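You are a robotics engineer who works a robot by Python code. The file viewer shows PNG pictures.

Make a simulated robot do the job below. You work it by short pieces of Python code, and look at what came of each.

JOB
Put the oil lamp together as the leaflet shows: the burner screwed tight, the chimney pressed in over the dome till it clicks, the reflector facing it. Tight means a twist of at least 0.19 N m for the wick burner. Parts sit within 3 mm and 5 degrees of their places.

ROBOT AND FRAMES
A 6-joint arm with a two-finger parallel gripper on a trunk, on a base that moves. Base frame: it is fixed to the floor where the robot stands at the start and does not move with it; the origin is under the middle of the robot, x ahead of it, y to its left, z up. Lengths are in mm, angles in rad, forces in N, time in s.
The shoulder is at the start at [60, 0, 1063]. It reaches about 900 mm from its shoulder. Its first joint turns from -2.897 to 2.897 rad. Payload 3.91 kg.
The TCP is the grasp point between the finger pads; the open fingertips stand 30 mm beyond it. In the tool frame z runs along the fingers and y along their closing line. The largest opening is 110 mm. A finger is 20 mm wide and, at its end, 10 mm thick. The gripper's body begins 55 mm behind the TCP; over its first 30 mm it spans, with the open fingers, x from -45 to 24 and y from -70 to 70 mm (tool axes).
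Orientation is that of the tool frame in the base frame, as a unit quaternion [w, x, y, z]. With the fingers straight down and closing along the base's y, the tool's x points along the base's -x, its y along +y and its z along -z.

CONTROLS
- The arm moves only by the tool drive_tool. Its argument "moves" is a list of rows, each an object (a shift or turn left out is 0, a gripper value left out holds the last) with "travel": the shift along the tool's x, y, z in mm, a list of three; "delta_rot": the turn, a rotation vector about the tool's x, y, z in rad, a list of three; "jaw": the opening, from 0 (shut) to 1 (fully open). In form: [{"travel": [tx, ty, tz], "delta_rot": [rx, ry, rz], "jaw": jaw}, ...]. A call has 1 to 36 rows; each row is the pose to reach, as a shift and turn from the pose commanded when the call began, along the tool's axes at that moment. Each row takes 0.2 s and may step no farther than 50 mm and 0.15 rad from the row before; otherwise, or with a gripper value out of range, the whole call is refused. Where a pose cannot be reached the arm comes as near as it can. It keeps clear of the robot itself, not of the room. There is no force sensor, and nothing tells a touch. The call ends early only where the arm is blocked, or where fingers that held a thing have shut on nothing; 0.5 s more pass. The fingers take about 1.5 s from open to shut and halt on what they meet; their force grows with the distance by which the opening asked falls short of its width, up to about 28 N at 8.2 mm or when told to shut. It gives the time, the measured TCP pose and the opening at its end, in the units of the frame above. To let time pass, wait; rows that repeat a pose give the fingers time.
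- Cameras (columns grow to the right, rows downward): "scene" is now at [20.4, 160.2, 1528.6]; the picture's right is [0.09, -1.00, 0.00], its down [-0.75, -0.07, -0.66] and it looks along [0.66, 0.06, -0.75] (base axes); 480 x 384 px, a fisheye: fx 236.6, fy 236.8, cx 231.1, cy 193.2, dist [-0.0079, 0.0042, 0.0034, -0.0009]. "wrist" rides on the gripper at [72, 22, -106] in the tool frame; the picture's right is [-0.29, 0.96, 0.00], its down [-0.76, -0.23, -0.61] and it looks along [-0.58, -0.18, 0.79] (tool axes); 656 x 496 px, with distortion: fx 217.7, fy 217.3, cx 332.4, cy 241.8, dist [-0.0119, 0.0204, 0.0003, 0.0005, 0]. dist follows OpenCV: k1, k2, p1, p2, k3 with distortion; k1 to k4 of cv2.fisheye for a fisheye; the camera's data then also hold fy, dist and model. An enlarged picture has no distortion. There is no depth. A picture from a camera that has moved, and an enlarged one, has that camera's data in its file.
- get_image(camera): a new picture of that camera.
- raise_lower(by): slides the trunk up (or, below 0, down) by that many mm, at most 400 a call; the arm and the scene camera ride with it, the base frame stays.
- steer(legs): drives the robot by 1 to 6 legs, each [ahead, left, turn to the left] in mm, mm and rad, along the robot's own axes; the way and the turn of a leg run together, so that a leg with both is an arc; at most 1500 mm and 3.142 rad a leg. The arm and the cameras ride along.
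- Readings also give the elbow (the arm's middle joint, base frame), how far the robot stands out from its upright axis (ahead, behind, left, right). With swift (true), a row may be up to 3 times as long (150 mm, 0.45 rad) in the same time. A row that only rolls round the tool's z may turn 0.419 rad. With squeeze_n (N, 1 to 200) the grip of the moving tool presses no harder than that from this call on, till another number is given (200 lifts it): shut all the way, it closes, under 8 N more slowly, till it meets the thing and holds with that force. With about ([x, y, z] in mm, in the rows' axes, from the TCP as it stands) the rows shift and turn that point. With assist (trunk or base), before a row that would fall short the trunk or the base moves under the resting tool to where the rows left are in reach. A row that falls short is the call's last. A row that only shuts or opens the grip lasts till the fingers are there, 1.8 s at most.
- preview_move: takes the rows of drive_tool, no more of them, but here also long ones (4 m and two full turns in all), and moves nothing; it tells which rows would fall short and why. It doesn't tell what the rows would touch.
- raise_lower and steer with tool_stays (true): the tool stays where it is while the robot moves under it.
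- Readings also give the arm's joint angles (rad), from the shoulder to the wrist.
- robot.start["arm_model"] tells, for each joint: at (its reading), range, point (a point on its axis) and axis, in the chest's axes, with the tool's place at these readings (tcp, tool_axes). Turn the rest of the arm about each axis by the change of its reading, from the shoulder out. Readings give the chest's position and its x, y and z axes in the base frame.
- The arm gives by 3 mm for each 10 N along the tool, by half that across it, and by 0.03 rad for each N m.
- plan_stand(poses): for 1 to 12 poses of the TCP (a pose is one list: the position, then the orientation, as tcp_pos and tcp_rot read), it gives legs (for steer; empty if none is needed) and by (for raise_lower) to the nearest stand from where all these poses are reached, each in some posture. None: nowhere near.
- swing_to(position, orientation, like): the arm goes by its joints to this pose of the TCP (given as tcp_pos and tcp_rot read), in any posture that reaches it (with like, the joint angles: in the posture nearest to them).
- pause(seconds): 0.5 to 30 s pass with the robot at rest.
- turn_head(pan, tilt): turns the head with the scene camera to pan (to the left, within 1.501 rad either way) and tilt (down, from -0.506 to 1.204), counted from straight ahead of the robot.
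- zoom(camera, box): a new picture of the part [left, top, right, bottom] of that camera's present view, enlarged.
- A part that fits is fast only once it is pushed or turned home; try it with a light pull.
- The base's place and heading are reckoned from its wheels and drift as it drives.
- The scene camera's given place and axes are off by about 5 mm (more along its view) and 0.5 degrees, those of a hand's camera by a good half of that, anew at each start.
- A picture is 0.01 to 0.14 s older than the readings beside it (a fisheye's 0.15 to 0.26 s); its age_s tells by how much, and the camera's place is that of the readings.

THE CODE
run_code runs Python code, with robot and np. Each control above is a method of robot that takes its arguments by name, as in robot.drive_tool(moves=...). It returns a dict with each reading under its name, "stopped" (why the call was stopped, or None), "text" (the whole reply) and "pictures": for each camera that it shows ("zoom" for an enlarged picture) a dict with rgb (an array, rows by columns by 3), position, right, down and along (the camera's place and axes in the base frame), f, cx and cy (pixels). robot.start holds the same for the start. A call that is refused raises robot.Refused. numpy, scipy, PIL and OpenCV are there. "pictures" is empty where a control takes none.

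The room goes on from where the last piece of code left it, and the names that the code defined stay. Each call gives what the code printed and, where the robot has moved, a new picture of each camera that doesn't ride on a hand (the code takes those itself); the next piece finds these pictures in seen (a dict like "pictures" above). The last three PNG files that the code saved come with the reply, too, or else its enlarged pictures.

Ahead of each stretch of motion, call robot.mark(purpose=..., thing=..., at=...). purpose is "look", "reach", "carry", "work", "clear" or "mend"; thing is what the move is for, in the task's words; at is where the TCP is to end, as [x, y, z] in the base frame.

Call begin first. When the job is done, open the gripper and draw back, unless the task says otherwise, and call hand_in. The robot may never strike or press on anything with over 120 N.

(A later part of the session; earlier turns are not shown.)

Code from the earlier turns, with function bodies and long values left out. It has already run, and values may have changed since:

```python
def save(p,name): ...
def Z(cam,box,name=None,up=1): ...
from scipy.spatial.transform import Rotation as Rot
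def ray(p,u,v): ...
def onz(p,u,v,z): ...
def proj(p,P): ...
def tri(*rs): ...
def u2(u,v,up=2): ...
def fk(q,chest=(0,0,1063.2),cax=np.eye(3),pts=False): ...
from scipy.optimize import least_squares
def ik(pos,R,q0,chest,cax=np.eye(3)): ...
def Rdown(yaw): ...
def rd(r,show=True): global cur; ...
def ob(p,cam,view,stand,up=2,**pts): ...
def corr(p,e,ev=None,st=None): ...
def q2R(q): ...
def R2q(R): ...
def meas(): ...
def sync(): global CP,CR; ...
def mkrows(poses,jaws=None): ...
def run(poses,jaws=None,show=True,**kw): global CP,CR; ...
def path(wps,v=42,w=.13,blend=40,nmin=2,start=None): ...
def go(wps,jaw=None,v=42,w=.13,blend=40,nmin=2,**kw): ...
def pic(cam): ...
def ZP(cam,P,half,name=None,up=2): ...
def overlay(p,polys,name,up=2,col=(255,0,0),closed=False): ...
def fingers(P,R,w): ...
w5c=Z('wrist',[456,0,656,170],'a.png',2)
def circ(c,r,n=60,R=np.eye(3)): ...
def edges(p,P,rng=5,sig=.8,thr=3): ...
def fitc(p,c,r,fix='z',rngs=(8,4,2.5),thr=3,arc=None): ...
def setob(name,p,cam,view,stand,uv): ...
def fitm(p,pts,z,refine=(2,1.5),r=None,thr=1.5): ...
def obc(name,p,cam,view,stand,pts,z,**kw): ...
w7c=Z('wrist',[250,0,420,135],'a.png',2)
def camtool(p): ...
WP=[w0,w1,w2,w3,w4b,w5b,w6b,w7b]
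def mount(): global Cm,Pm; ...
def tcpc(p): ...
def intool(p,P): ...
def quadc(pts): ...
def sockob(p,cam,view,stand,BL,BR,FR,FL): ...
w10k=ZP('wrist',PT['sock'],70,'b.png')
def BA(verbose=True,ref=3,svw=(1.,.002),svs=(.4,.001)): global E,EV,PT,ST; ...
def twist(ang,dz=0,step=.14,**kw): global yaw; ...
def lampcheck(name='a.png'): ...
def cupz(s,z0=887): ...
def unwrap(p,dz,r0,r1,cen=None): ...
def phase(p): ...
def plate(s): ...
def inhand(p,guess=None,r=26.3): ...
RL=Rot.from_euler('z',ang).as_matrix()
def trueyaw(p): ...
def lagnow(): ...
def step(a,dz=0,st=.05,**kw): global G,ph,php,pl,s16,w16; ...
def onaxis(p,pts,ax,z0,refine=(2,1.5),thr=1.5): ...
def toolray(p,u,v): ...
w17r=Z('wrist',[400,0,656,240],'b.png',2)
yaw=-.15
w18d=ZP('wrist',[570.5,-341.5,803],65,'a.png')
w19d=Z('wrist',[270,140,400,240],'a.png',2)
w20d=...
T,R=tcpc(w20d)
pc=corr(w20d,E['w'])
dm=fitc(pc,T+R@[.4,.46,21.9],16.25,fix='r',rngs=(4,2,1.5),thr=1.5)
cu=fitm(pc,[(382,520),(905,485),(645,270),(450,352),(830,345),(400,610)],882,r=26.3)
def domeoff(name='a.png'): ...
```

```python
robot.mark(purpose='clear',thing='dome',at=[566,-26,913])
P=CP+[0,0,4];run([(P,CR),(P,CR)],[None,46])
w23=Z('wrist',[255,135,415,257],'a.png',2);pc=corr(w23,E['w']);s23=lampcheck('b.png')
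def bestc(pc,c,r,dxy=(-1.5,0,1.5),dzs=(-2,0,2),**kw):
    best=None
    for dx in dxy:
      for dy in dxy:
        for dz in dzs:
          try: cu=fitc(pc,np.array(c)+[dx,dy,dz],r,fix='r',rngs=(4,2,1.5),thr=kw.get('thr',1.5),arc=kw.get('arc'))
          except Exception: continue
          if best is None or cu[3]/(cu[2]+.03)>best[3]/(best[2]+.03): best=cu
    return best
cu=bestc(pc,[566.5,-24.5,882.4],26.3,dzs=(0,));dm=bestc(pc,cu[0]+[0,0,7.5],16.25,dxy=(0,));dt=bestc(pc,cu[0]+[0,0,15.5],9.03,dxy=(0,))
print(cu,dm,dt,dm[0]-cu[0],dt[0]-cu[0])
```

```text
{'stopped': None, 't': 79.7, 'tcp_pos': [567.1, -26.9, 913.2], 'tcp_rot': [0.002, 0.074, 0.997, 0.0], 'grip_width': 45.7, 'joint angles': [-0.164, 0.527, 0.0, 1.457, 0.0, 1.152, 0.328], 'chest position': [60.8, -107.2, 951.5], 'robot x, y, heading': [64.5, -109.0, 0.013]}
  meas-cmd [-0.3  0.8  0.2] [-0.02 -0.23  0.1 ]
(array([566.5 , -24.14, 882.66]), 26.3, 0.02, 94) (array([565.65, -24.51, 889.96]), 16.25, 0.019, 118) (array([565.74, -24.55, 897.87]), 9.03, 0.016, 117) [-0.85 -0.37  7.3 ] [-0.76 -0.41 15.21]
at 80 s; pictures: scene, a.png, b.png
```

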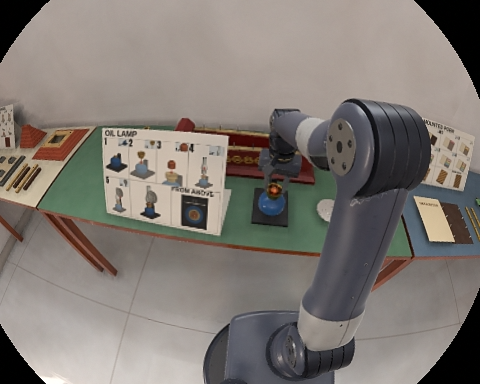

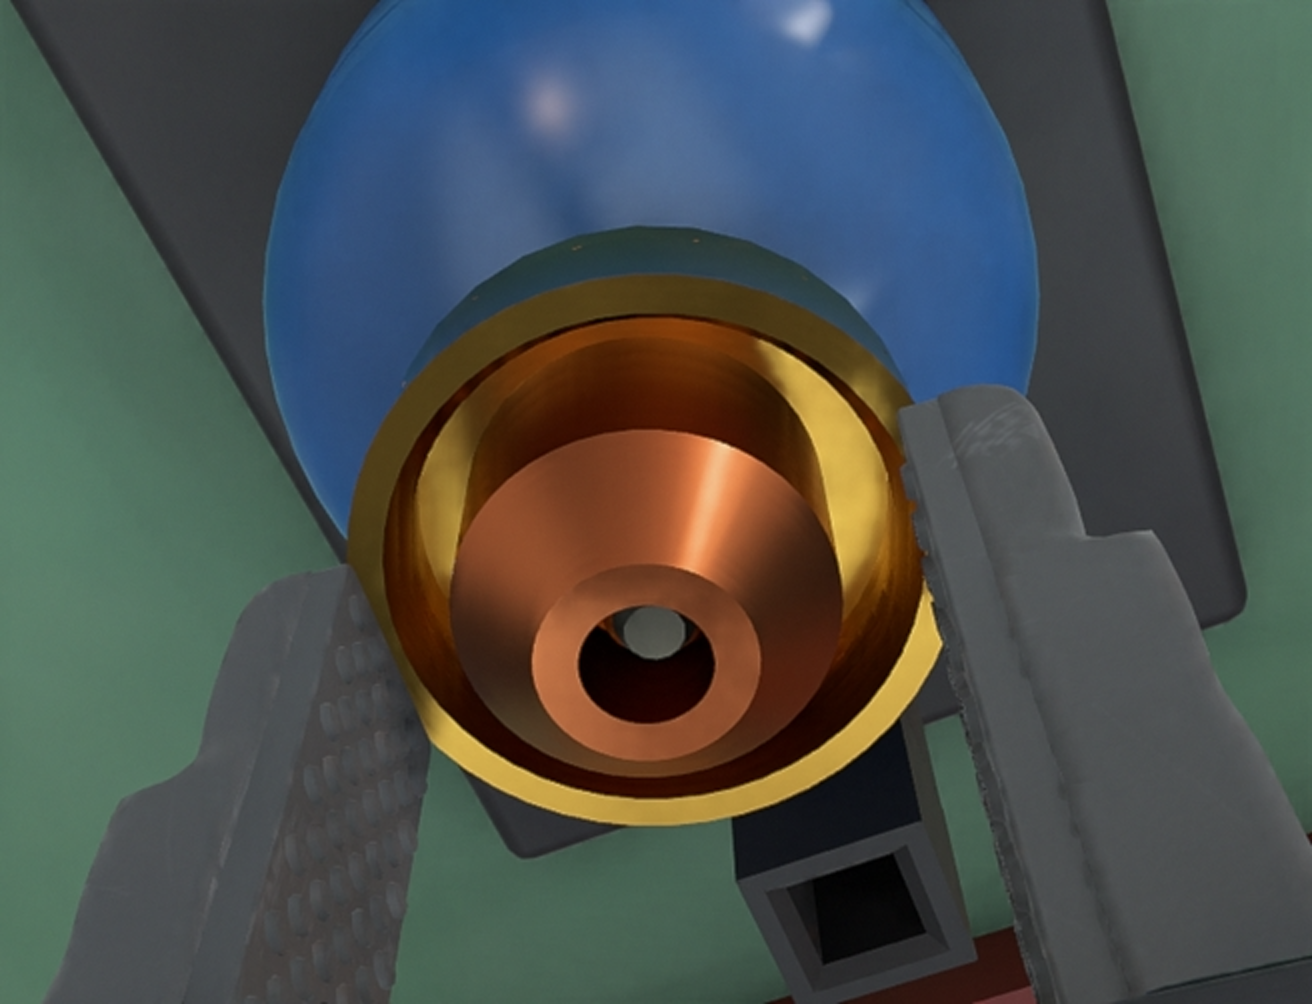

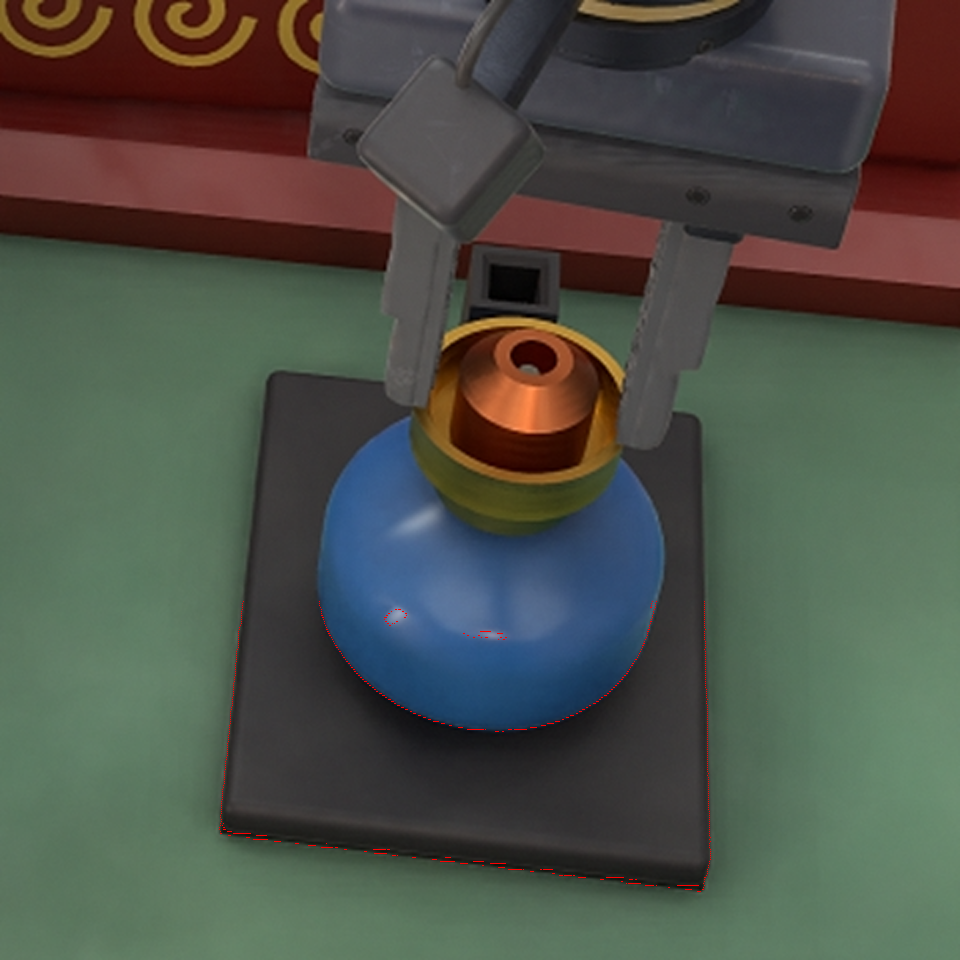

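```python
for p_,top,pts in((w19d,[570.97,-343.13,798.97],[(640,364),(560,378),(720,378)]),(w18d,[570.62,-342.25,798.],[(648,179),(570,195),(725,195)])):
    pc=corr(p_,E['w']);top=np.array(top)
    hs=[]
    e=edges(pc,(top-[0,0,18.3])+16.25*np.c_[np.cos(np.linspace(2,3.4,20)),np.sin(np.linspace(2,3.4,20)),np.zeros(20)],5,thr=1.5)
    for q in e:
        o,d=ray(pc,*q);f=lambda t:np.hypot(*(o+t*d-top)[:2])-16.25
        s=least_squares(lambda x:f(x[0]),[(top[2]-18-o[2])/d[2]]);hs.append(top[2]-(o+s.x[0]*d)[2])
    print('dome wall',np.median(hs))
# chimney profile from silhouettes
CH=PT['chim'].copy();print(CH)
def prof(pc,pts,ax):
    out=[]
    for q in pts:
        o,d=ray(pc,*u2(*q));t=((ax[:2]-o[:2])@d[:2])/(d[:2]@d[:2]);X=o+t*d;out.append((round(X[2]-779.7,1),round(float(np.hypot(*(X-ax)[:2])),1)))
    return np.array(out).tolist()
pc=corr(w5c,E['w'],EV['w5'],ST[2])
print(prof(pc,[(400,357),(484,352),(655,258),(830,238),(1125,362),(1310,365)],CH))
print(prof(pc,[(270,661),(328,680),(395,770),(520,810),(830,783),(1310,886)],CH))
pc=corr(w7c,E['w'],EV['w7'],ST[2]);print(onaxis(pc,[(438,775),(681,780),(560,634),(470,680),(650,680)],CH,830,refine=None),onaxis(pc,[(458,845),(624,850),(540,754),(542,944)],CH,940,thr=.7))
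pc=corr(w17r,E['w'])
BA(verbose=False);pc=corr(w17r,E['w'],EV['w17'])
V=np.array([PT['v%02d'%i] for i in range(16)]);print(V.mean(0),np.linalg.norm(V-V.mean(0),axis=1),V[:,2])
for q in[(639,111),(738,70),(617,494),(696,462),(644,96),(728,57)]: print(q,onz(pc,*u2(*q),791.5))
for q in[(588,127),(576,510),(600,106)]: print(q,onz(pc,*u2(*q),779.7))
pc=corr(w10k,E['w'],EV['w10'])
for z_,L in((859.4,[(468,401),(715,289),(817,586),(585,683)]),(856.4,[(517,421),(702,339),(779,560),(605,634)])): print([onz(pc,*u2(*q),z_) for q in L])
print(onz(pc,*u2(652,575),835),onz(pc,*u2(652,575),825),PT['neck'],PT['sock'])
```

```text
dome wall 19.222035284963454
dome wall 19.073655228911946
[768.06 545.13 940.48]
[[-4.7, 21.0], [14.7, 21.0], [42.5, 29.2], [66.8, 29.0], [102.9, 17.7], [117.4, 17.1]]
[[-4.1, 20.4], [13.9, 20.8], [42.8, 28.9], [69.1, 28.5], [102.9, 17.5], [145.1, 16.2]]
(array([768.13, 545.2 , 833.76]), np.float64(29.59), np.float64(0.3768896385409164), 5) (array([768.07, 545.13, 940.6 ]), np.float64(15.99), 0.036, 120)
[ 571.59 -236.86  793.91] [50.87 50.86 50.87 50.89 50.83 51.   51.05 51.15 50.88 50.94 50.86 50.89
 50.75 50.9  50.87 50.73] [793.66 793.93 794.02 793.88 793.8  794.02 794.07 793.77 793.7  793.9
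 794.19 794.15 794.08 793.55 793.99 793.92]
(639, 111) [ 472.84 -237.08  791.5 ]
(738, 70) [ 474.1  -225.17  791.5 ]
(617, 494) [ 522.24 -240.06  791.5 ]
(696, 462) [ 522.65 -228.37  791.5 ]
(644, 96) [ 471.51 -236.48  791.5 ]
(728, 57) [ 472.15 -226.45  791.5 ]
(588, 127) [ 473.17 -237.25  779.7 ]
(576, 510) [ 526.88 -240.37  779.7 ]
(600, 106) [ 471.49 -235.63  779.7 ]
[array([636.91, -19.4 , 859.4 ]), array([636.17, -36.36, 859.4 ]), array([619.37, -35.61, 859.4 ]), array([620.07, -18.65, 859.4 ])]
[array([634.84, -21.16, 856.4 ]), array([634.23, -34.18, 856.4 ]), array([621.42, -33.56, 856.4 ]), array([621.93, -20.7 , 856.4 ])]
[622.49 -21.71 835.  ] [621.85 -20.05 825.  ] [566.1  -24.83 861.53] [628.09 -27.48 859.2 ]
at 80 s; pictures: none, as the robot has not moved
```

```python
robot.mark(purpose='clear',thing='dome',at=[590,-26,1005])
yaw=-1.57
ps=path([((567.4,-27.7,950),Rdown(-.15)),((590,-26,1005),Rdown(yaw))],v=40,w=.145,blend=15)
run(ps,[60]*len(ps),squeeze_n=200)
robot.mark(purpose='reach',thing='chimney',at=[768,545,915])
rd(robot.raise_lower(by=170),False)
rd(robot.steer(legs=[[175,570,0]]));sync()
w24=pic('wrist');save(w24,'a.png')
w24c=ZP('wrist',CH-[0,0,30],60,'b.png');s24c=ZP('scene',CH,32,'c.png')
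```

```text
{'stopped': None, 't': 82.6, 'tcp_pos': [590.9, -26.2, 1005.8], 'tcp_rot': [0.001, 0.706, 0.708, -0.001], 'grip_width': 59.6, 'joint angles': [-0.159, 0.499, 0.0, 1.206, -0.002, 1.436, 1.74], 'chest position': [61.0, -107.4, 951.5], 'robot x, y, heading': [64.5, -109.0, 0.013]}
  meas-cmd [ 0.9 -0.2  0.8] [-0.16 -0.    0.12]
{'stopped': None, 't': 88.8, 'tcp_pos': [756.3, 544.1, 1175.0], 'tcp_rot': [0.0, 0.702, 0.712, 0.0], 'grip_width': 59.6, 'joint angles': [-0.159, 0.499, 0.0, 1.208, -0.002, 1.435, 1.737], 'chest position': [227.0, 457.6, 1121.9], 'robot x, y, heading': [225.2, 459.1, 0.023]}
at 89 s; pictures: scene, a.png, b.png, c.png
```

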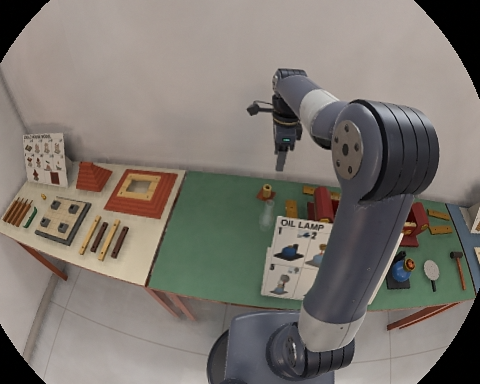

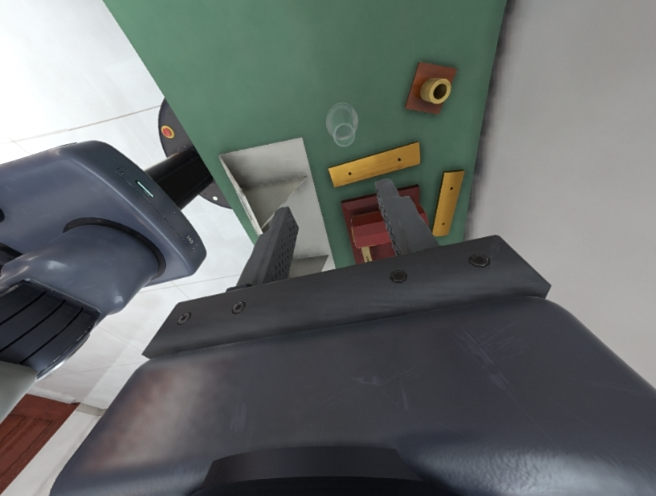

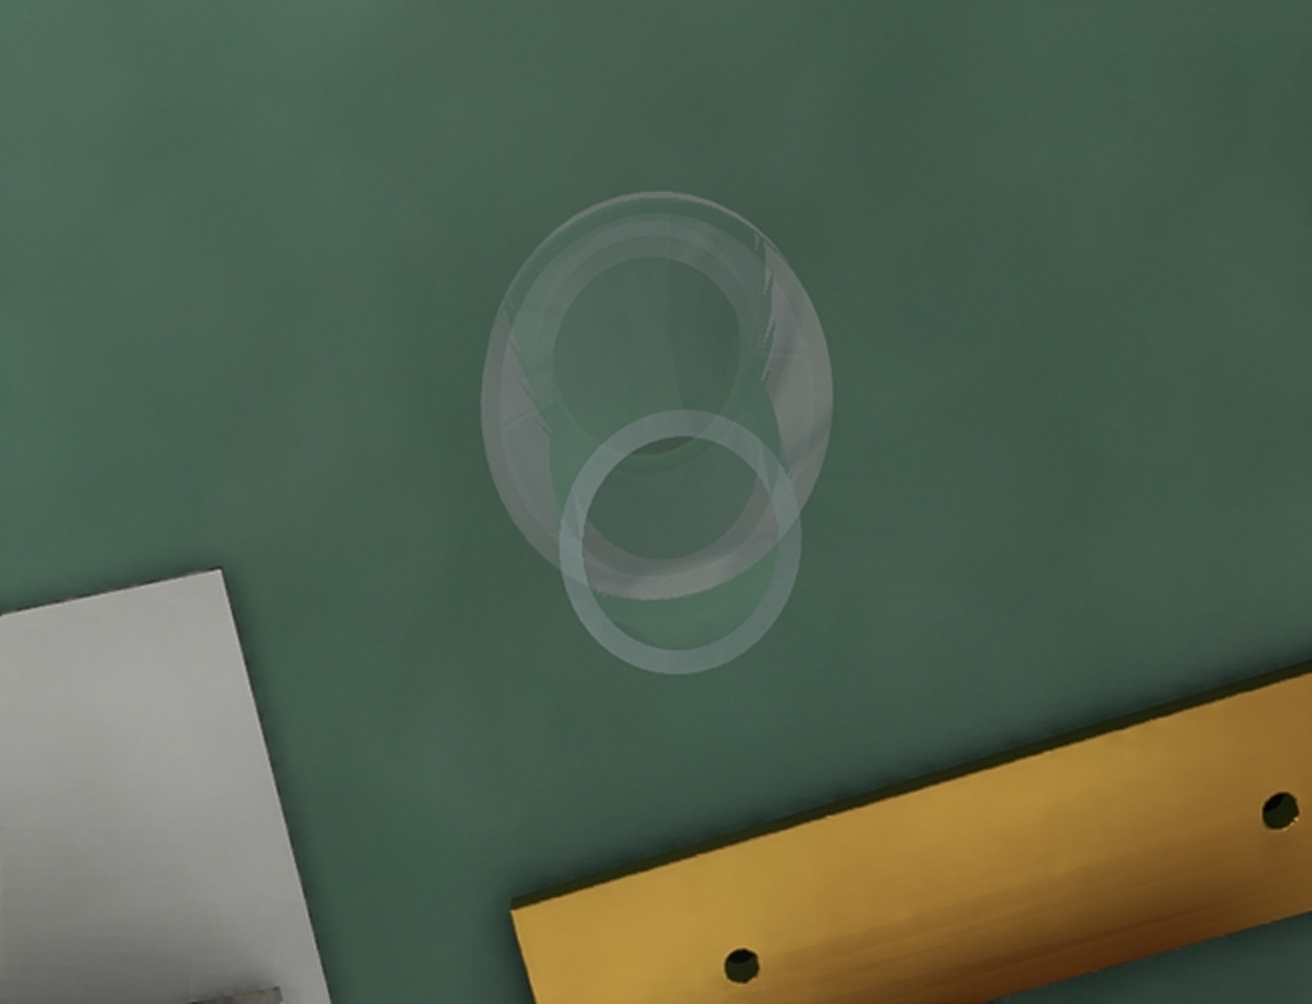

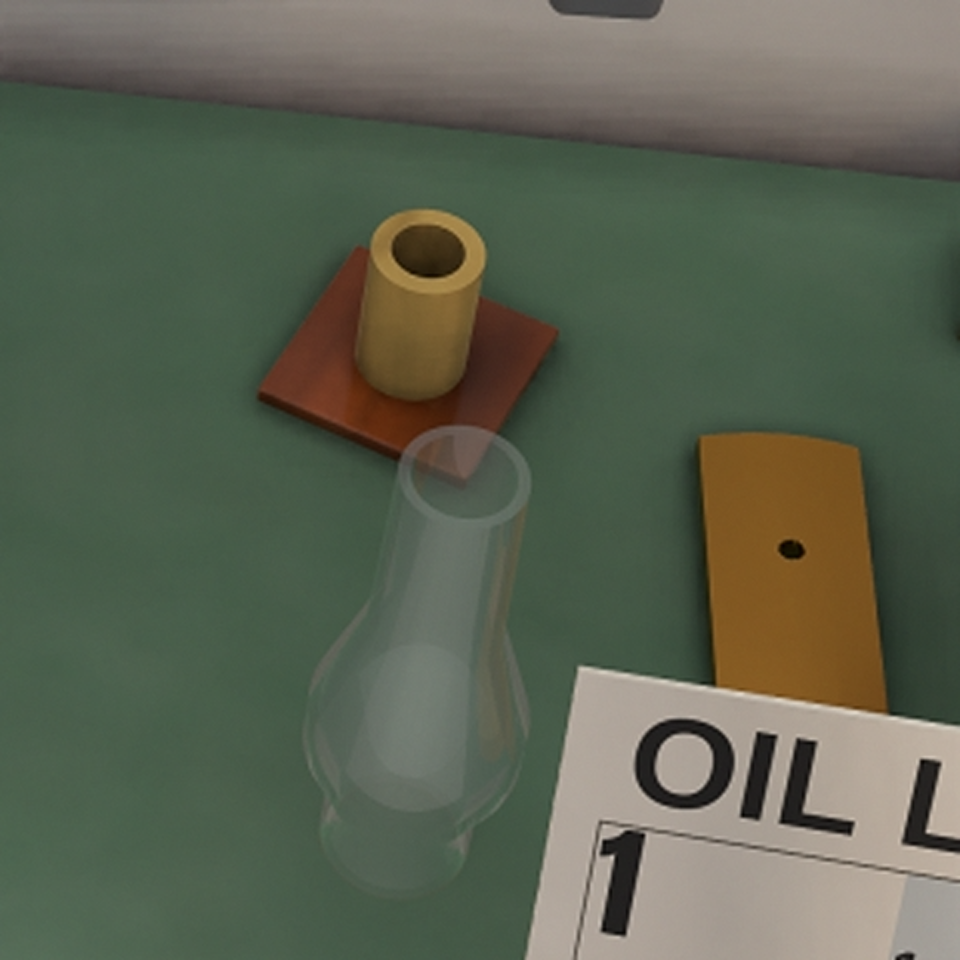

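```python
c1=fitm(corr(w24c,E['w']),[(559,545),(801,540),(683,410),(677,674)],940.5,thr=.7);print(c1)
print(fitm(corr(s24c,E['s']),[(398,470),(531,483),(460,425),(470,528)],940.5,thr=.7), onz(corr(s24c,E['s']),*u2(579,666),1044.5))
robot.mark(purpose='reach',thing='chimney',at=[float(c1[0][0]),float(c1[0][1]),916])
go([(np.r_[c1[0][:2],990],Rdown(yaw))],v=40,jaw=60)
w25c=ZP('wrist',c1[0]-[0,0,25],65,'a.png');pc=corr(w25c,E['w']);WP.append(w25c)
c2=bestc(pc,c1[0],16,dzs=(0,),thr=.7);print(c2,intool(w25c,c2[0]),tcpc(w25c)[0])
```

```text
(array([769.98, 544.52, 940.5 ]), 15.9, 0.022, 118)
(array([768.6 , 543.63, 940.5 ]), 16.06, 0.059, 113) [ 639.1   534.02 1044.5 ]
{'stopped': None, 't': 90.6, 'tcp_pos': [768.7, 544.8, 990.6], 'tcp_rot': [0.0, 0.705, 0.709, -0.002], 'grip_width': 59.6, 'joint angles': [-0.155, 0.756, 0.0, 1.403, -0.002, 0.986, 1.742], 'chest position': [227.2, 457.5, 1121.9], 'robot x, y, heading': [225.1, 459.0, 0.023]}
  meas-cmd [-1.28  0.28  0.6 ] [-0.16  0.16  0.28]
(array([770.3 , 542.84, 939.71]), 16.0, 0.017, 116) [-1.69  2.23 50.21] [768.31 544.69 989.92]
at 91 s; pictures: scene, a.png
```

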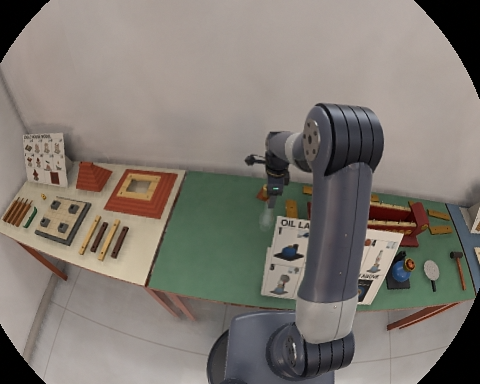

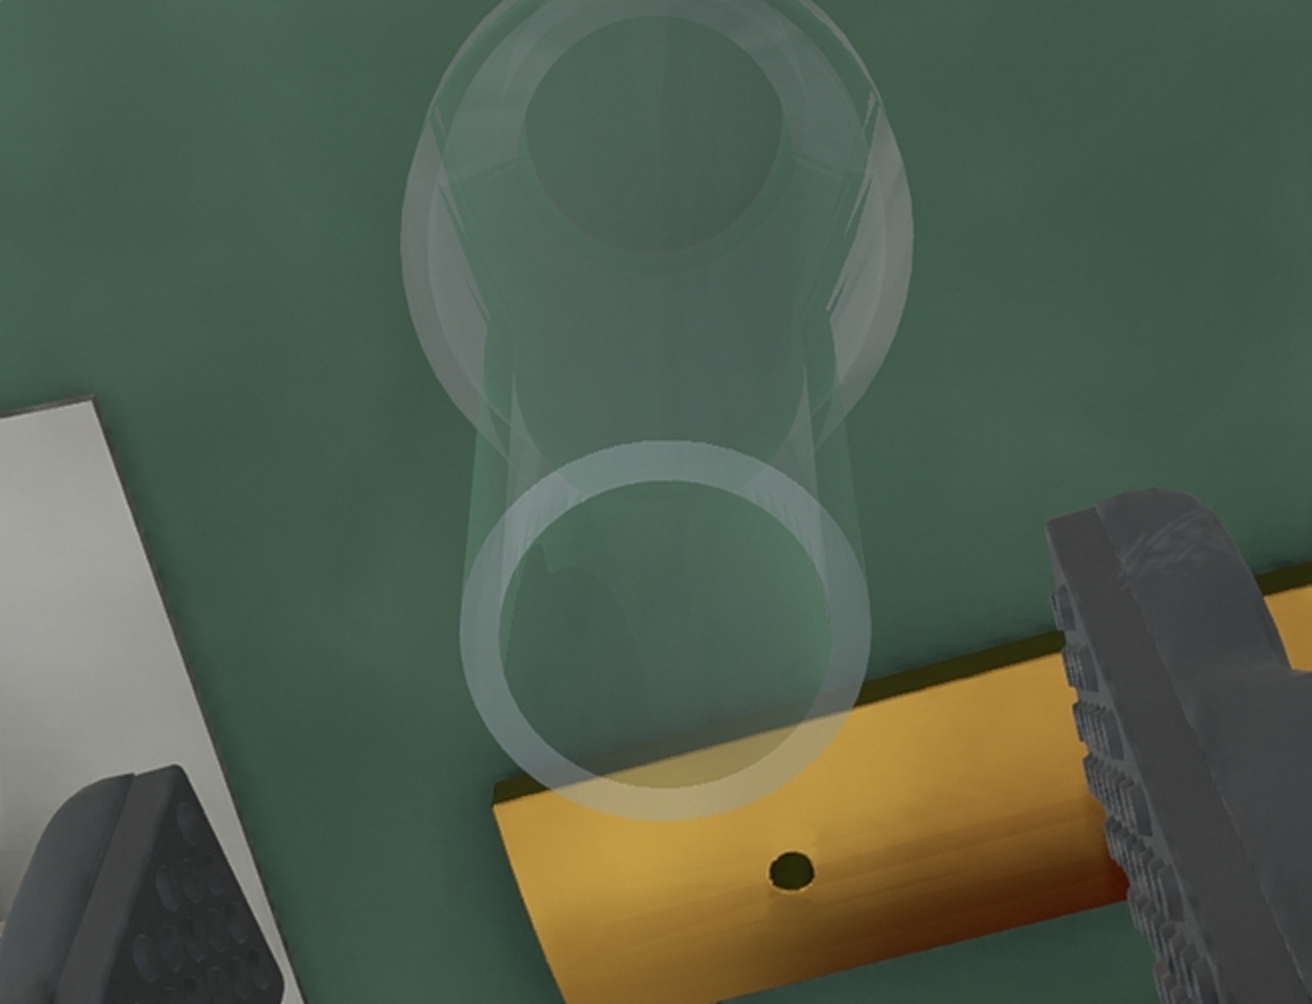

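```python
ps=path([(np.r_[CP[:2]+[1.2,-1.8],917.5],Rdown(yaw))],v=22)
run(ps+[ps[-1]],[48]*len(ps)+[0])
def chimfit(name='a.png',g=(0,.4,-22.5)):
    w=Z('wrist',[225,125,445,293]);pc=corr(w,E['w']);T,R=tcpc(w)
    top=bestc(pc,T+R@np.array(g),16,dxy=(-1,0,1),dzs=(-1.5,0,1.5),thr=.7);print('T',T,'top',top,intool(w,top[0]))
    dn=R[:,2]
    overlay(pc,[circ(top[0],16),circ(top[0]+160*dn,17.7,R=R),circ(top[0]+94*dn,29,R=R)],name);return w,top
w26,top=chimfit();s26=ZP('scene',c2[0]-[0,0,50],34,'b.png')
```

```text
{'stopped': None, 't': 92.5, 'tcp_pos': [770.3, 543.3, 917.1], 'tcp_rot': [0.001, 0.707, 0.708, -0.003], 'grip_width': 33.3, 'joint angles': [-0.154, 0.894, 0.0, 1.424, -0.005, 0.827, 1.749], 'chest position': [227.3, 457.5, 1121.9], 'robot x, y, heading': [225.2, 459.0, 0.023]}
  meas-cmd [-0.88  0.58 -0.4 ] [-0.32  0.16  0.04]
T [769.77 544.62 916.31] top (array([769.41, 543.77, 939.12]), 16.0, 0.03, 84) [ -0.98  -0.48 -22.8 ]
at 93 s; pictures: scene, a.png, b.png
```

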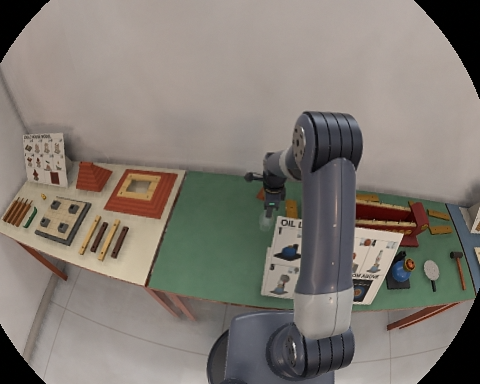

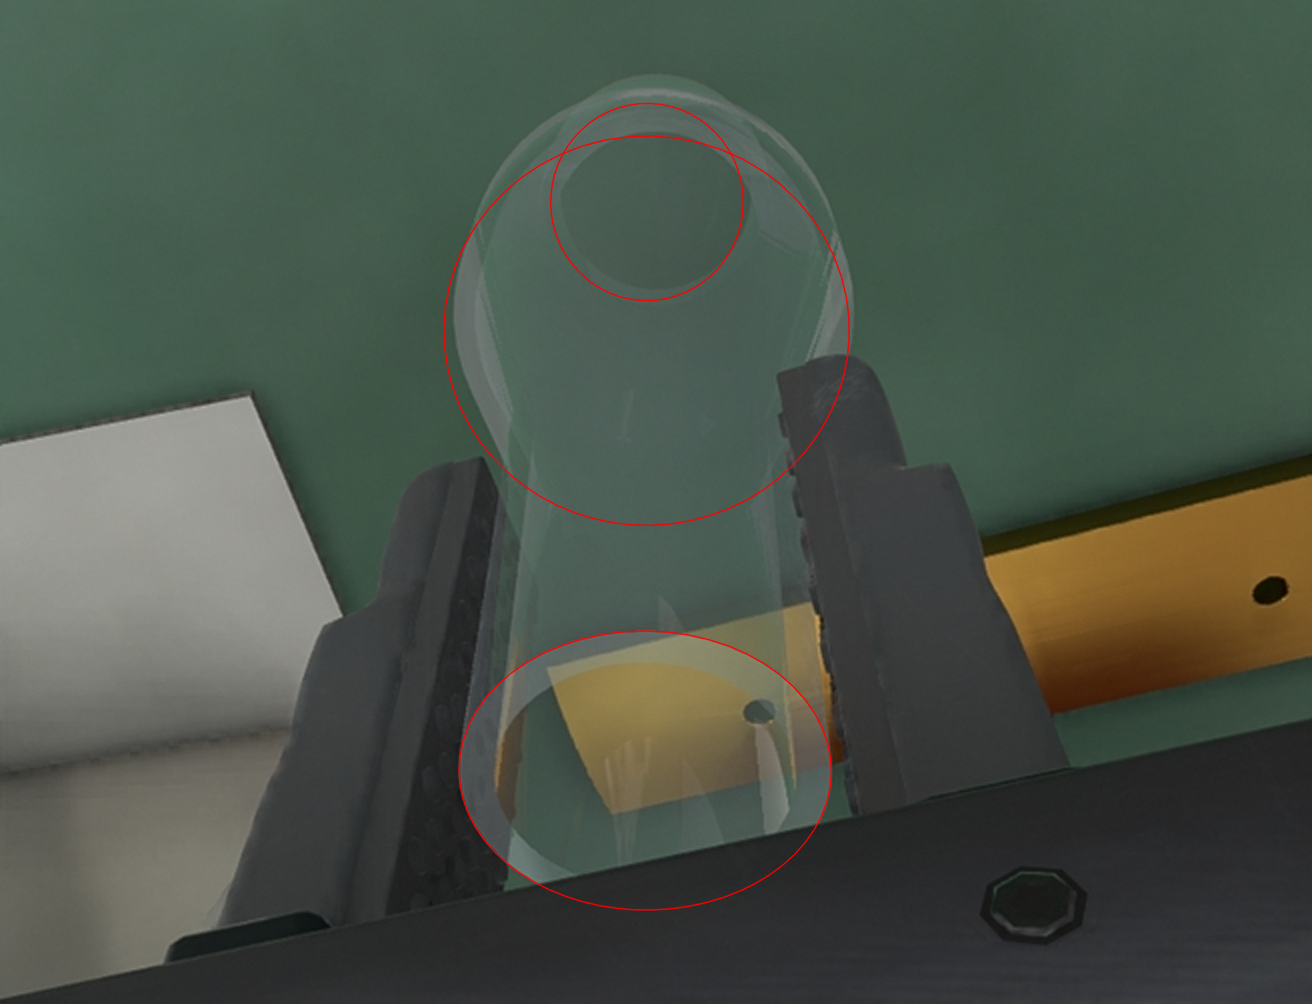

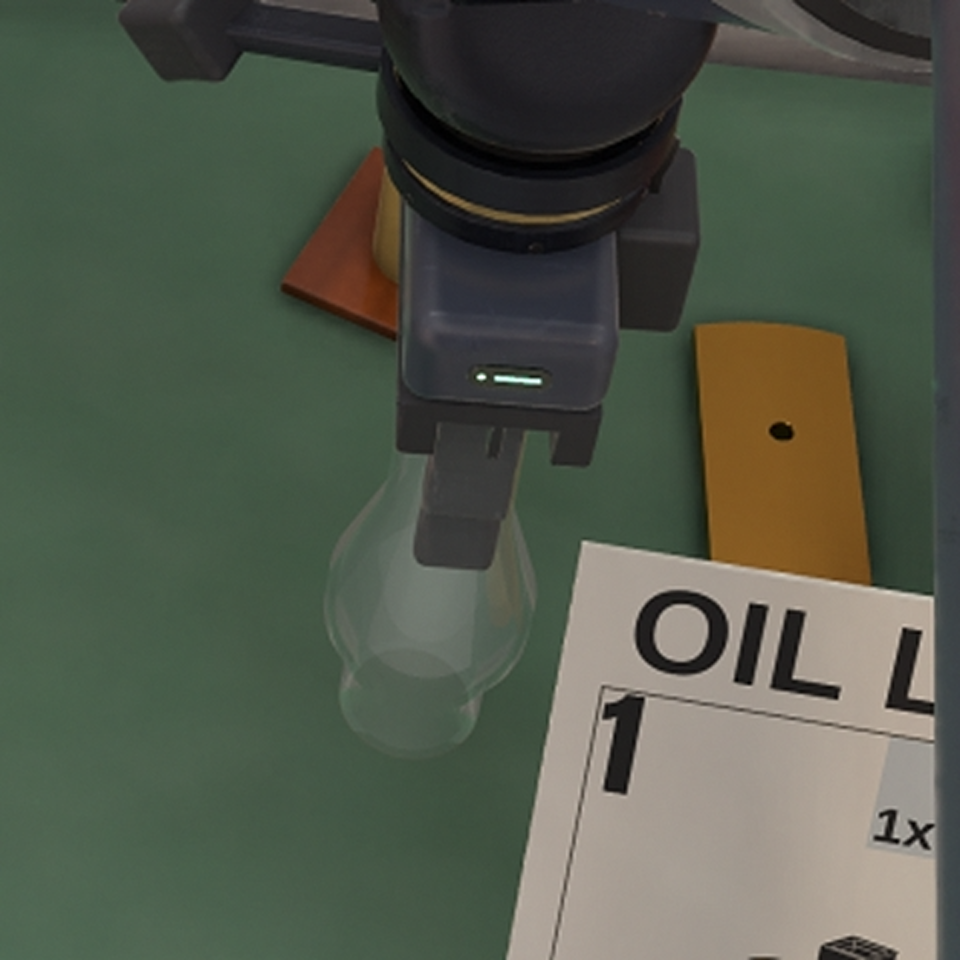

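```python
def grasp_in_refl(th,ph=np.radians(11.25),t_cross=-1.8,clear=2.3):
    # reflector frame: X=up(u), Y=left (tool comes from -Y), Z=face normal; origin at disc mid-plane
    t=np.array([np.sin(ph),-np.cos(ph),0]);n=np.array([0,0,1.])
    z=-(n*np.cos(th)+t*np.sin(th));x=n*np.sin(th)-t*np.cos(th);y=np.cross(z,x)
    xc=(13.1-clear)/np.sin(th)-10
    tip=t*t_cross-x*xc
    return tip-29.3*z,np.c_[x,y,z]
V=np.array([PT['v%02d'%i] for i in range(16)]);cV=V.mean(0)
aR=np.angle(sum(((V[i,0]-cV[0])+1j*(V[i,1]-cV[1]))*np.exp(-1j*(np.pi-i*np.pi/8)) for i in range(16)));print(np.degrees(aR))
Rr=Rot.from_euler('z',aR).as_matrix();Pr=cV-[0,0,1.1]
Ri=RL@np.array([[0,0,-1],[0,1,0],[1,0,0.]]);Pi=PT['sock']+RL@[-7.1,0,70]
TH=np.radians(58);gp,gR=grasp_in_refl(TH)
for ch in([120,30,990],):
    q=[0,.5,0,1.4,0,1.2,1.5]
    for nm,P,R in(('chim',np.array([566,-25,1007]),Rdown(-1.57)),('chimup',np.array([566,-25,1100]),Rdown(-1.57)),('pick',Pr+Rr@gp,Rr@gR),('ins+50',Pi+Ri@gp+[0,0,50],Ri@gR),('ins',Pi+Ri@gp,Ri@gR)):
        q,e=ik(P,R,q,np.array(ch));print(nm,P,q,round(e,2),fk(q,np.array(ch),pts=True)[2][5])
robot.mark(purpose='carry',thing='chimney',at=[673,403,1232])
go([(np.r_[CP[:2],1215],Rdown(yaw)),((673,403,1232),Rdown(yaw))],v=42,blend=45)
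w27,top=chimfit();s27=ZP('scene',CP-[0,0,70],50,'b.png')
```

```text
-3.680988913397533
chim [ 566  -25 1007] [ 0.14  0.3   0.    1.59 -0.    1.25  1.43] 0.0 [ 566.01  -24.99 1212.  ]
chimup [ 566  -25 1100] [ 0.14  0.24  0.    1.38 -0.    1.52  1.43] 0.0 [ 566.01  -24.99 1305.  ]
pick [ 574.82 -261.14  806.02] [0.84 1.33 0.   0.76 0.54 1.93 0.55] 0.0 [ 597.73 -433.47  914.66]
ins+50 [606.75 -50.59 983.98] [ 0.67  0.67  0.    1.77  1.42  1.48 -0.97] 0.0 [ 490.72 -216.15 1017.92]
ins [606.75 -50.59 933.98] [ 0.67  0.8   0.    1.77  1.43  1.46 -1.1 ] 0.0 [ 490.72 -216.16  967.92]
{'stopped': None, 't': 95.6, 'tcp_pos': [674.2, 403.1, 1233.0], 'tcp_rot': [0.002, 0.707, 0.708, -0.002], 'grip_width': 33.3, 'joint angles': [0.162, 0.241, 0.0, 1.374, -0.005, 1.529, 1.429], 'chest position': [226.7, 457.2, 1121.9], 'robot x, y, heading': [225.2, 459.1, 0.023]}
  meas-cmd [1.2 0.1 1. ] [-0.32 -0.    0.04]
T [ 674.23  405.22 1232.6 ] top (array([ 673.79,  404.28, 1255.3 ]), 16.0, 0.043, 84) [ -1.06  -0.5  -22.69]
at 96 s; pictures: scene, a.png, b.png
```

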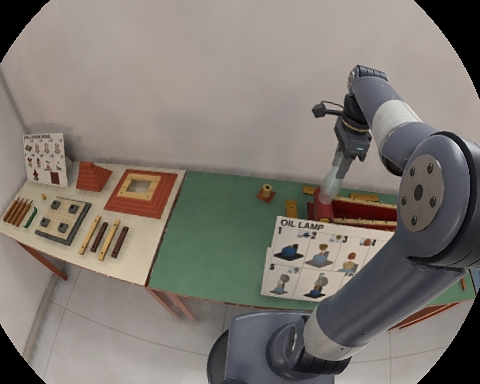

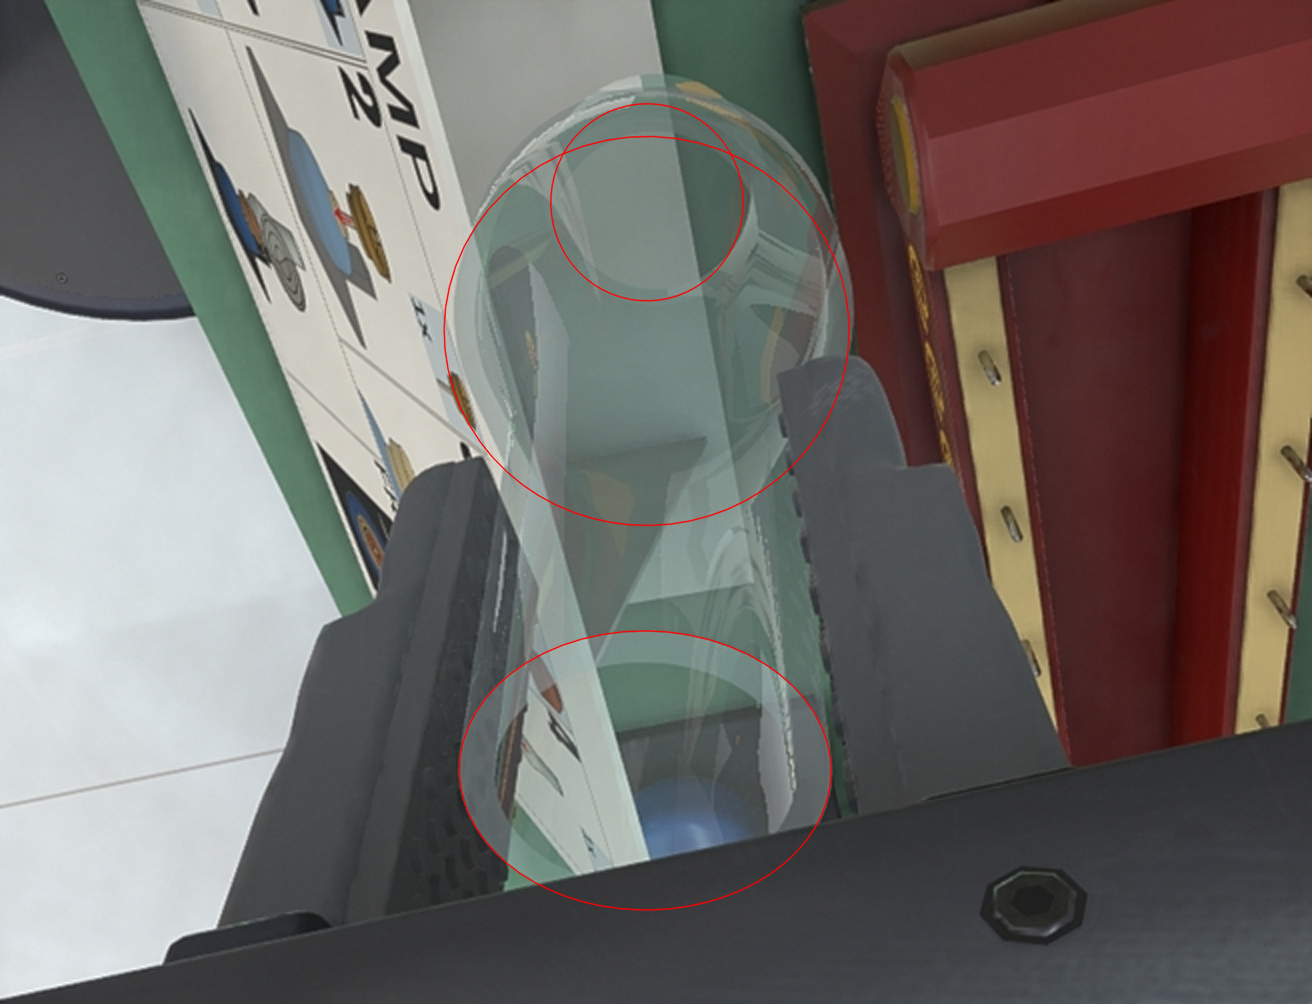

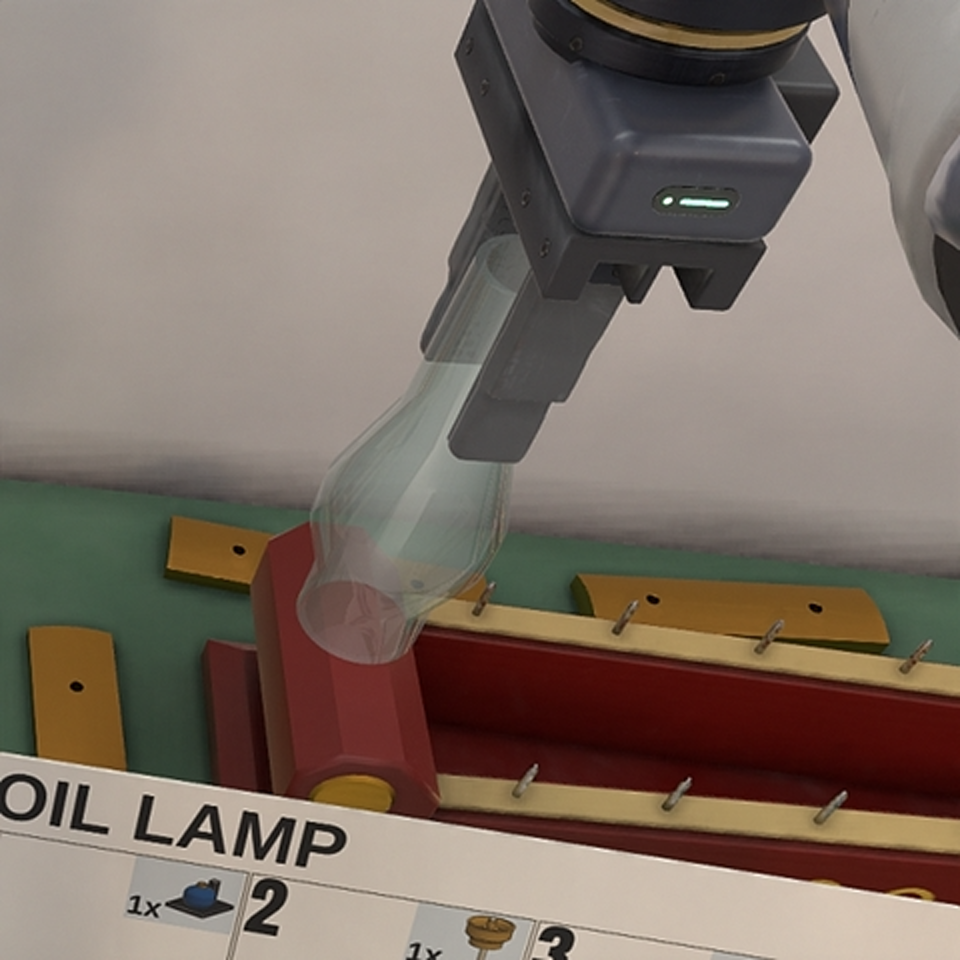

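```python
robot.mark(purpose='carry',thing='chimney',at=[566,-25,1045])
rd(robot.steer(legs=[[-108,-465,0]]));sync()
if CP[1]<-20:
    rd(robot.raise_lower(by=-130));sync()
w28=pic('wrist');save(w28,'a.png')
w28l=Z('wrist',[255,80,415,202],'b.png',2)
s28l=ZP('scene',[570,-35,905],52,'c.png')
```

```text
{'stopped': None, 't': 98.5, 'tcp_pos': [576.8, -70.0, 1233.3], 'tcp_rot': [0.002, 0.707, 0.707, -0.002], 'grip_width': 33.3, 'joint angles': [0.162, 0.239, 0.0, 1.374, -0.005, 1.529, 1.429], 'chest position': [129.8, -15.9, 1122.2], 'robot x, y, heading': [130.8, -12.1, 0.02]}
{'stopped': None, 't': 100.7, 'tcp_pos': [576.3, -70.2, 1104.6], 'tcp_rot': [0.002, 0.707, 0.707, -0.002], 'grip_width': 33.3, 'joint angles': [0.162, 0.239, 0.0, 1.374, -0.005, 1.531, 1.431], 'chest position': [129.8, -14.9, 992.5], 'robot x, y, heading': [130.8, -12.0, 0.02]}
at 101 s; pictures: scene, a.png, b.png, c.png
```

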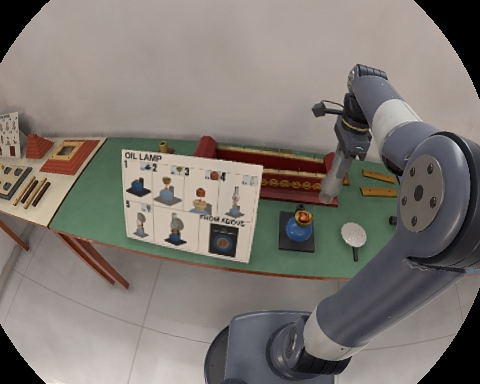

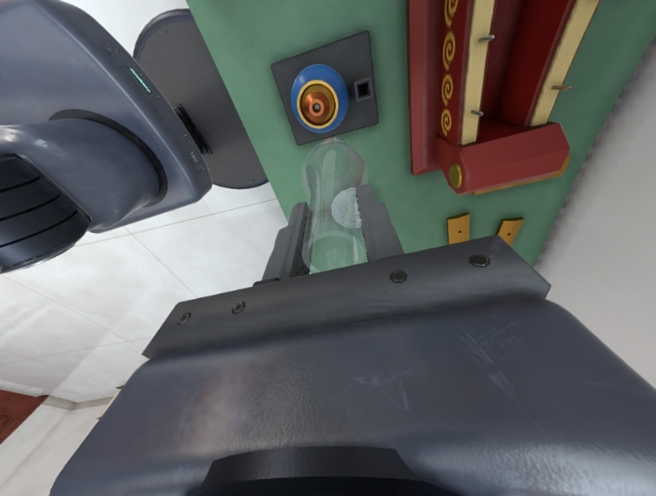

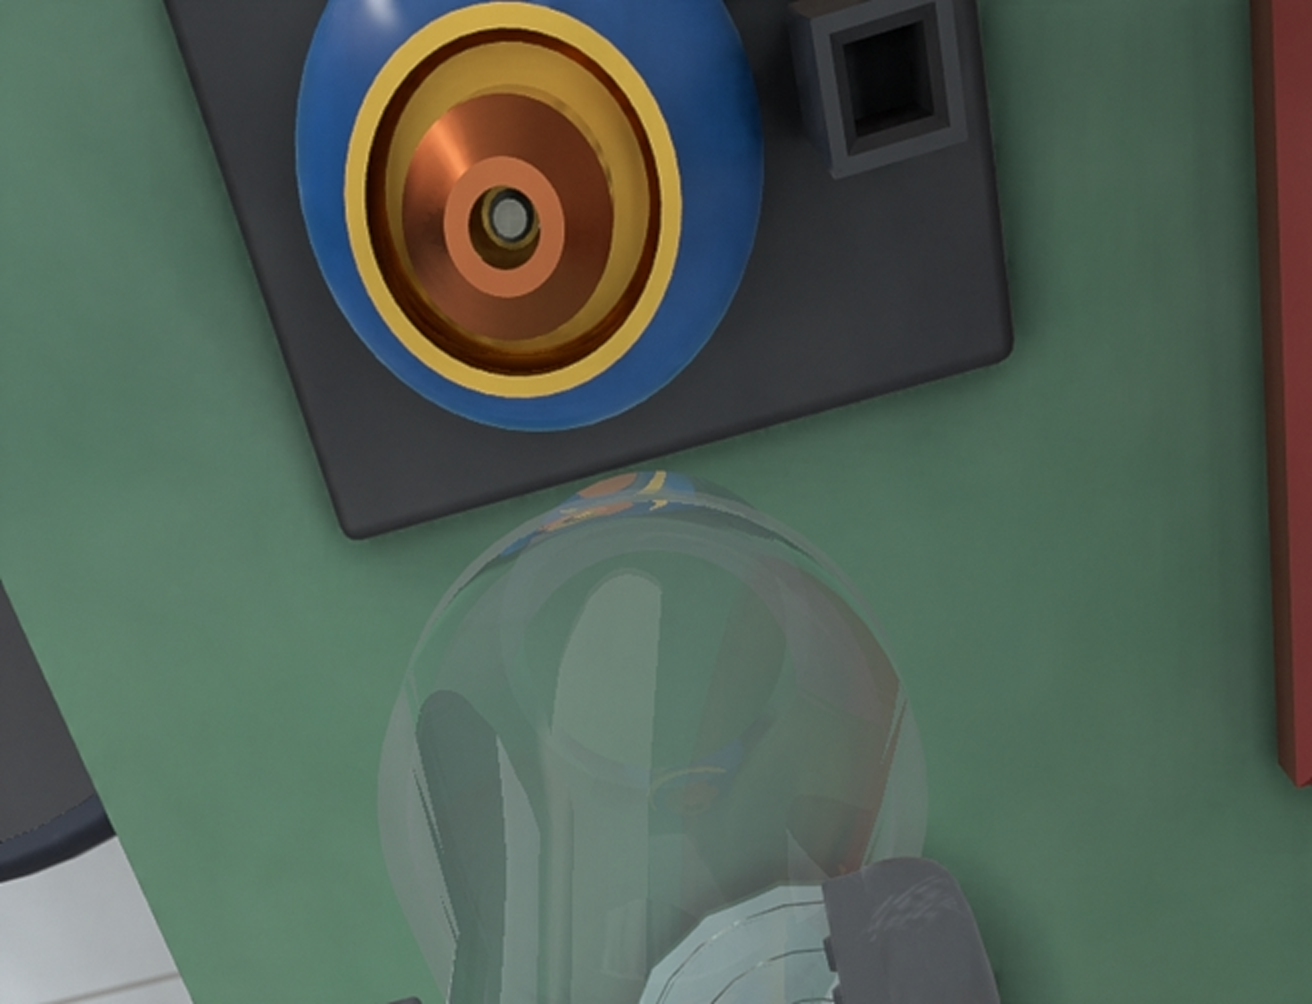

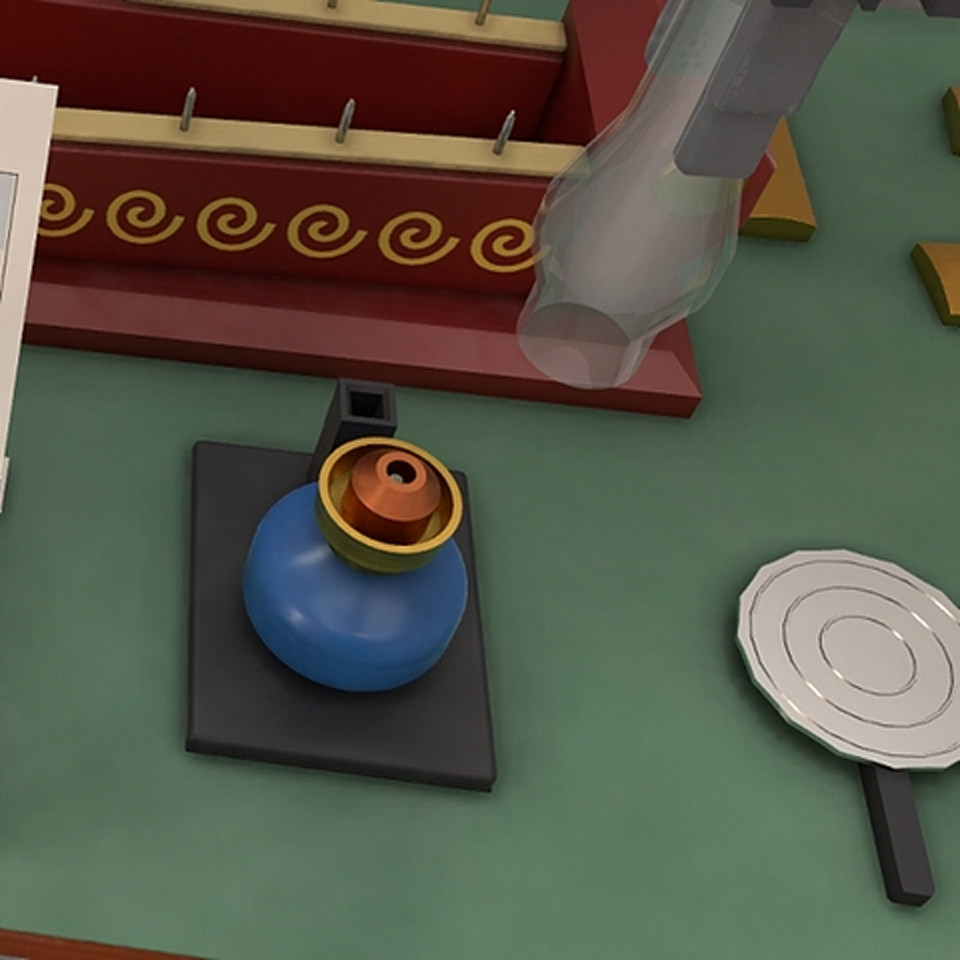

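```python
w28k=Z('wrist',[265,45,395,144],'a.png',2)
pc=corr(w28l,E['w']);cu=fitm(pc,[(344,190),(682,205),(500,1),(522,398)],882.4);print('cup w',cu, fitm(pc,[(344,190),(682,205),(500,1),(522,398)],882.4,r=26.3))
print('dome w',fitm(pc,[(444,222),(565,230),(500,155),(508,297)],897.5))
sc=corr(s28l,E['s']);cs=fitm(sc,[(317,487),(463,503),(380,437),(398,553)],882.4);print('cup s',cs)
pc6=corr(w26,E['w']);T,R=tcpc(w26)
A=[toolray(w26,*q) for q in[(655,74),(620,80),(690,80)]];B=[toolray(w26,*q) for q in[(655,290),(590,262),(720,262)]]
at=lambda rs,z:np.array([o+d*(z-o[2])/d[2] for o,d in rs])
s=least_squares(lambda x:np.r_[np.linalg.norm(at(A,137.3)[:,:2]-x[:2],axis=1)-x[2],np.linalg.norm(at(B,137.3)[:,:2]-x[:2],axis=1)-x[2]+3],[0,0,20.7]);print(s.x,s.fun)
FOOT=np.r_[s.x[:2],137.3]
T,R=tcpc(w28l);F=T+R@FOOT;print(T,F)
print('foot s',fitm(sc,[(518,335),(595,388),(570,303),(638,358),(545,372)],F[2],thr=.7))
overlay(pc,[circ(F,s.x[2],R=R),circ(F,s.x[2]-3,R=R)],'b.png')
s28z=ZP('scene',F+[0,0,40],32);overlay(corr(s28z,E['s']),[circ(F,20.75),circ(F+[0,0,66],29.3)],'c.png')
```

```text
cup w (array([568.44, -23.86, 882.4 ]), 26.33, 0.027, 112) (array([568.46, -23.83, 882.72]), 26.3, 0.027, 112)
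dome w (array([567.77, -24.33, 897.5 ]), 9.05, 0.03, 119)
cup s (array([567.89, -26.12, 882.4 ]), 26.44, 0.068, 120)
[ 0.35  1.59 20.45] [ 0.03  0.04 -0.04  0.17 -0.12 -0.08]
[ 576.59  -67.87 1103.59] [578.03 -68.3  966.29]
foot s (array([576.37, -70.67, 966.29]), 19.44, 0.257, 97)
at 101 s; pictures: a.png, b.png, c.png
```

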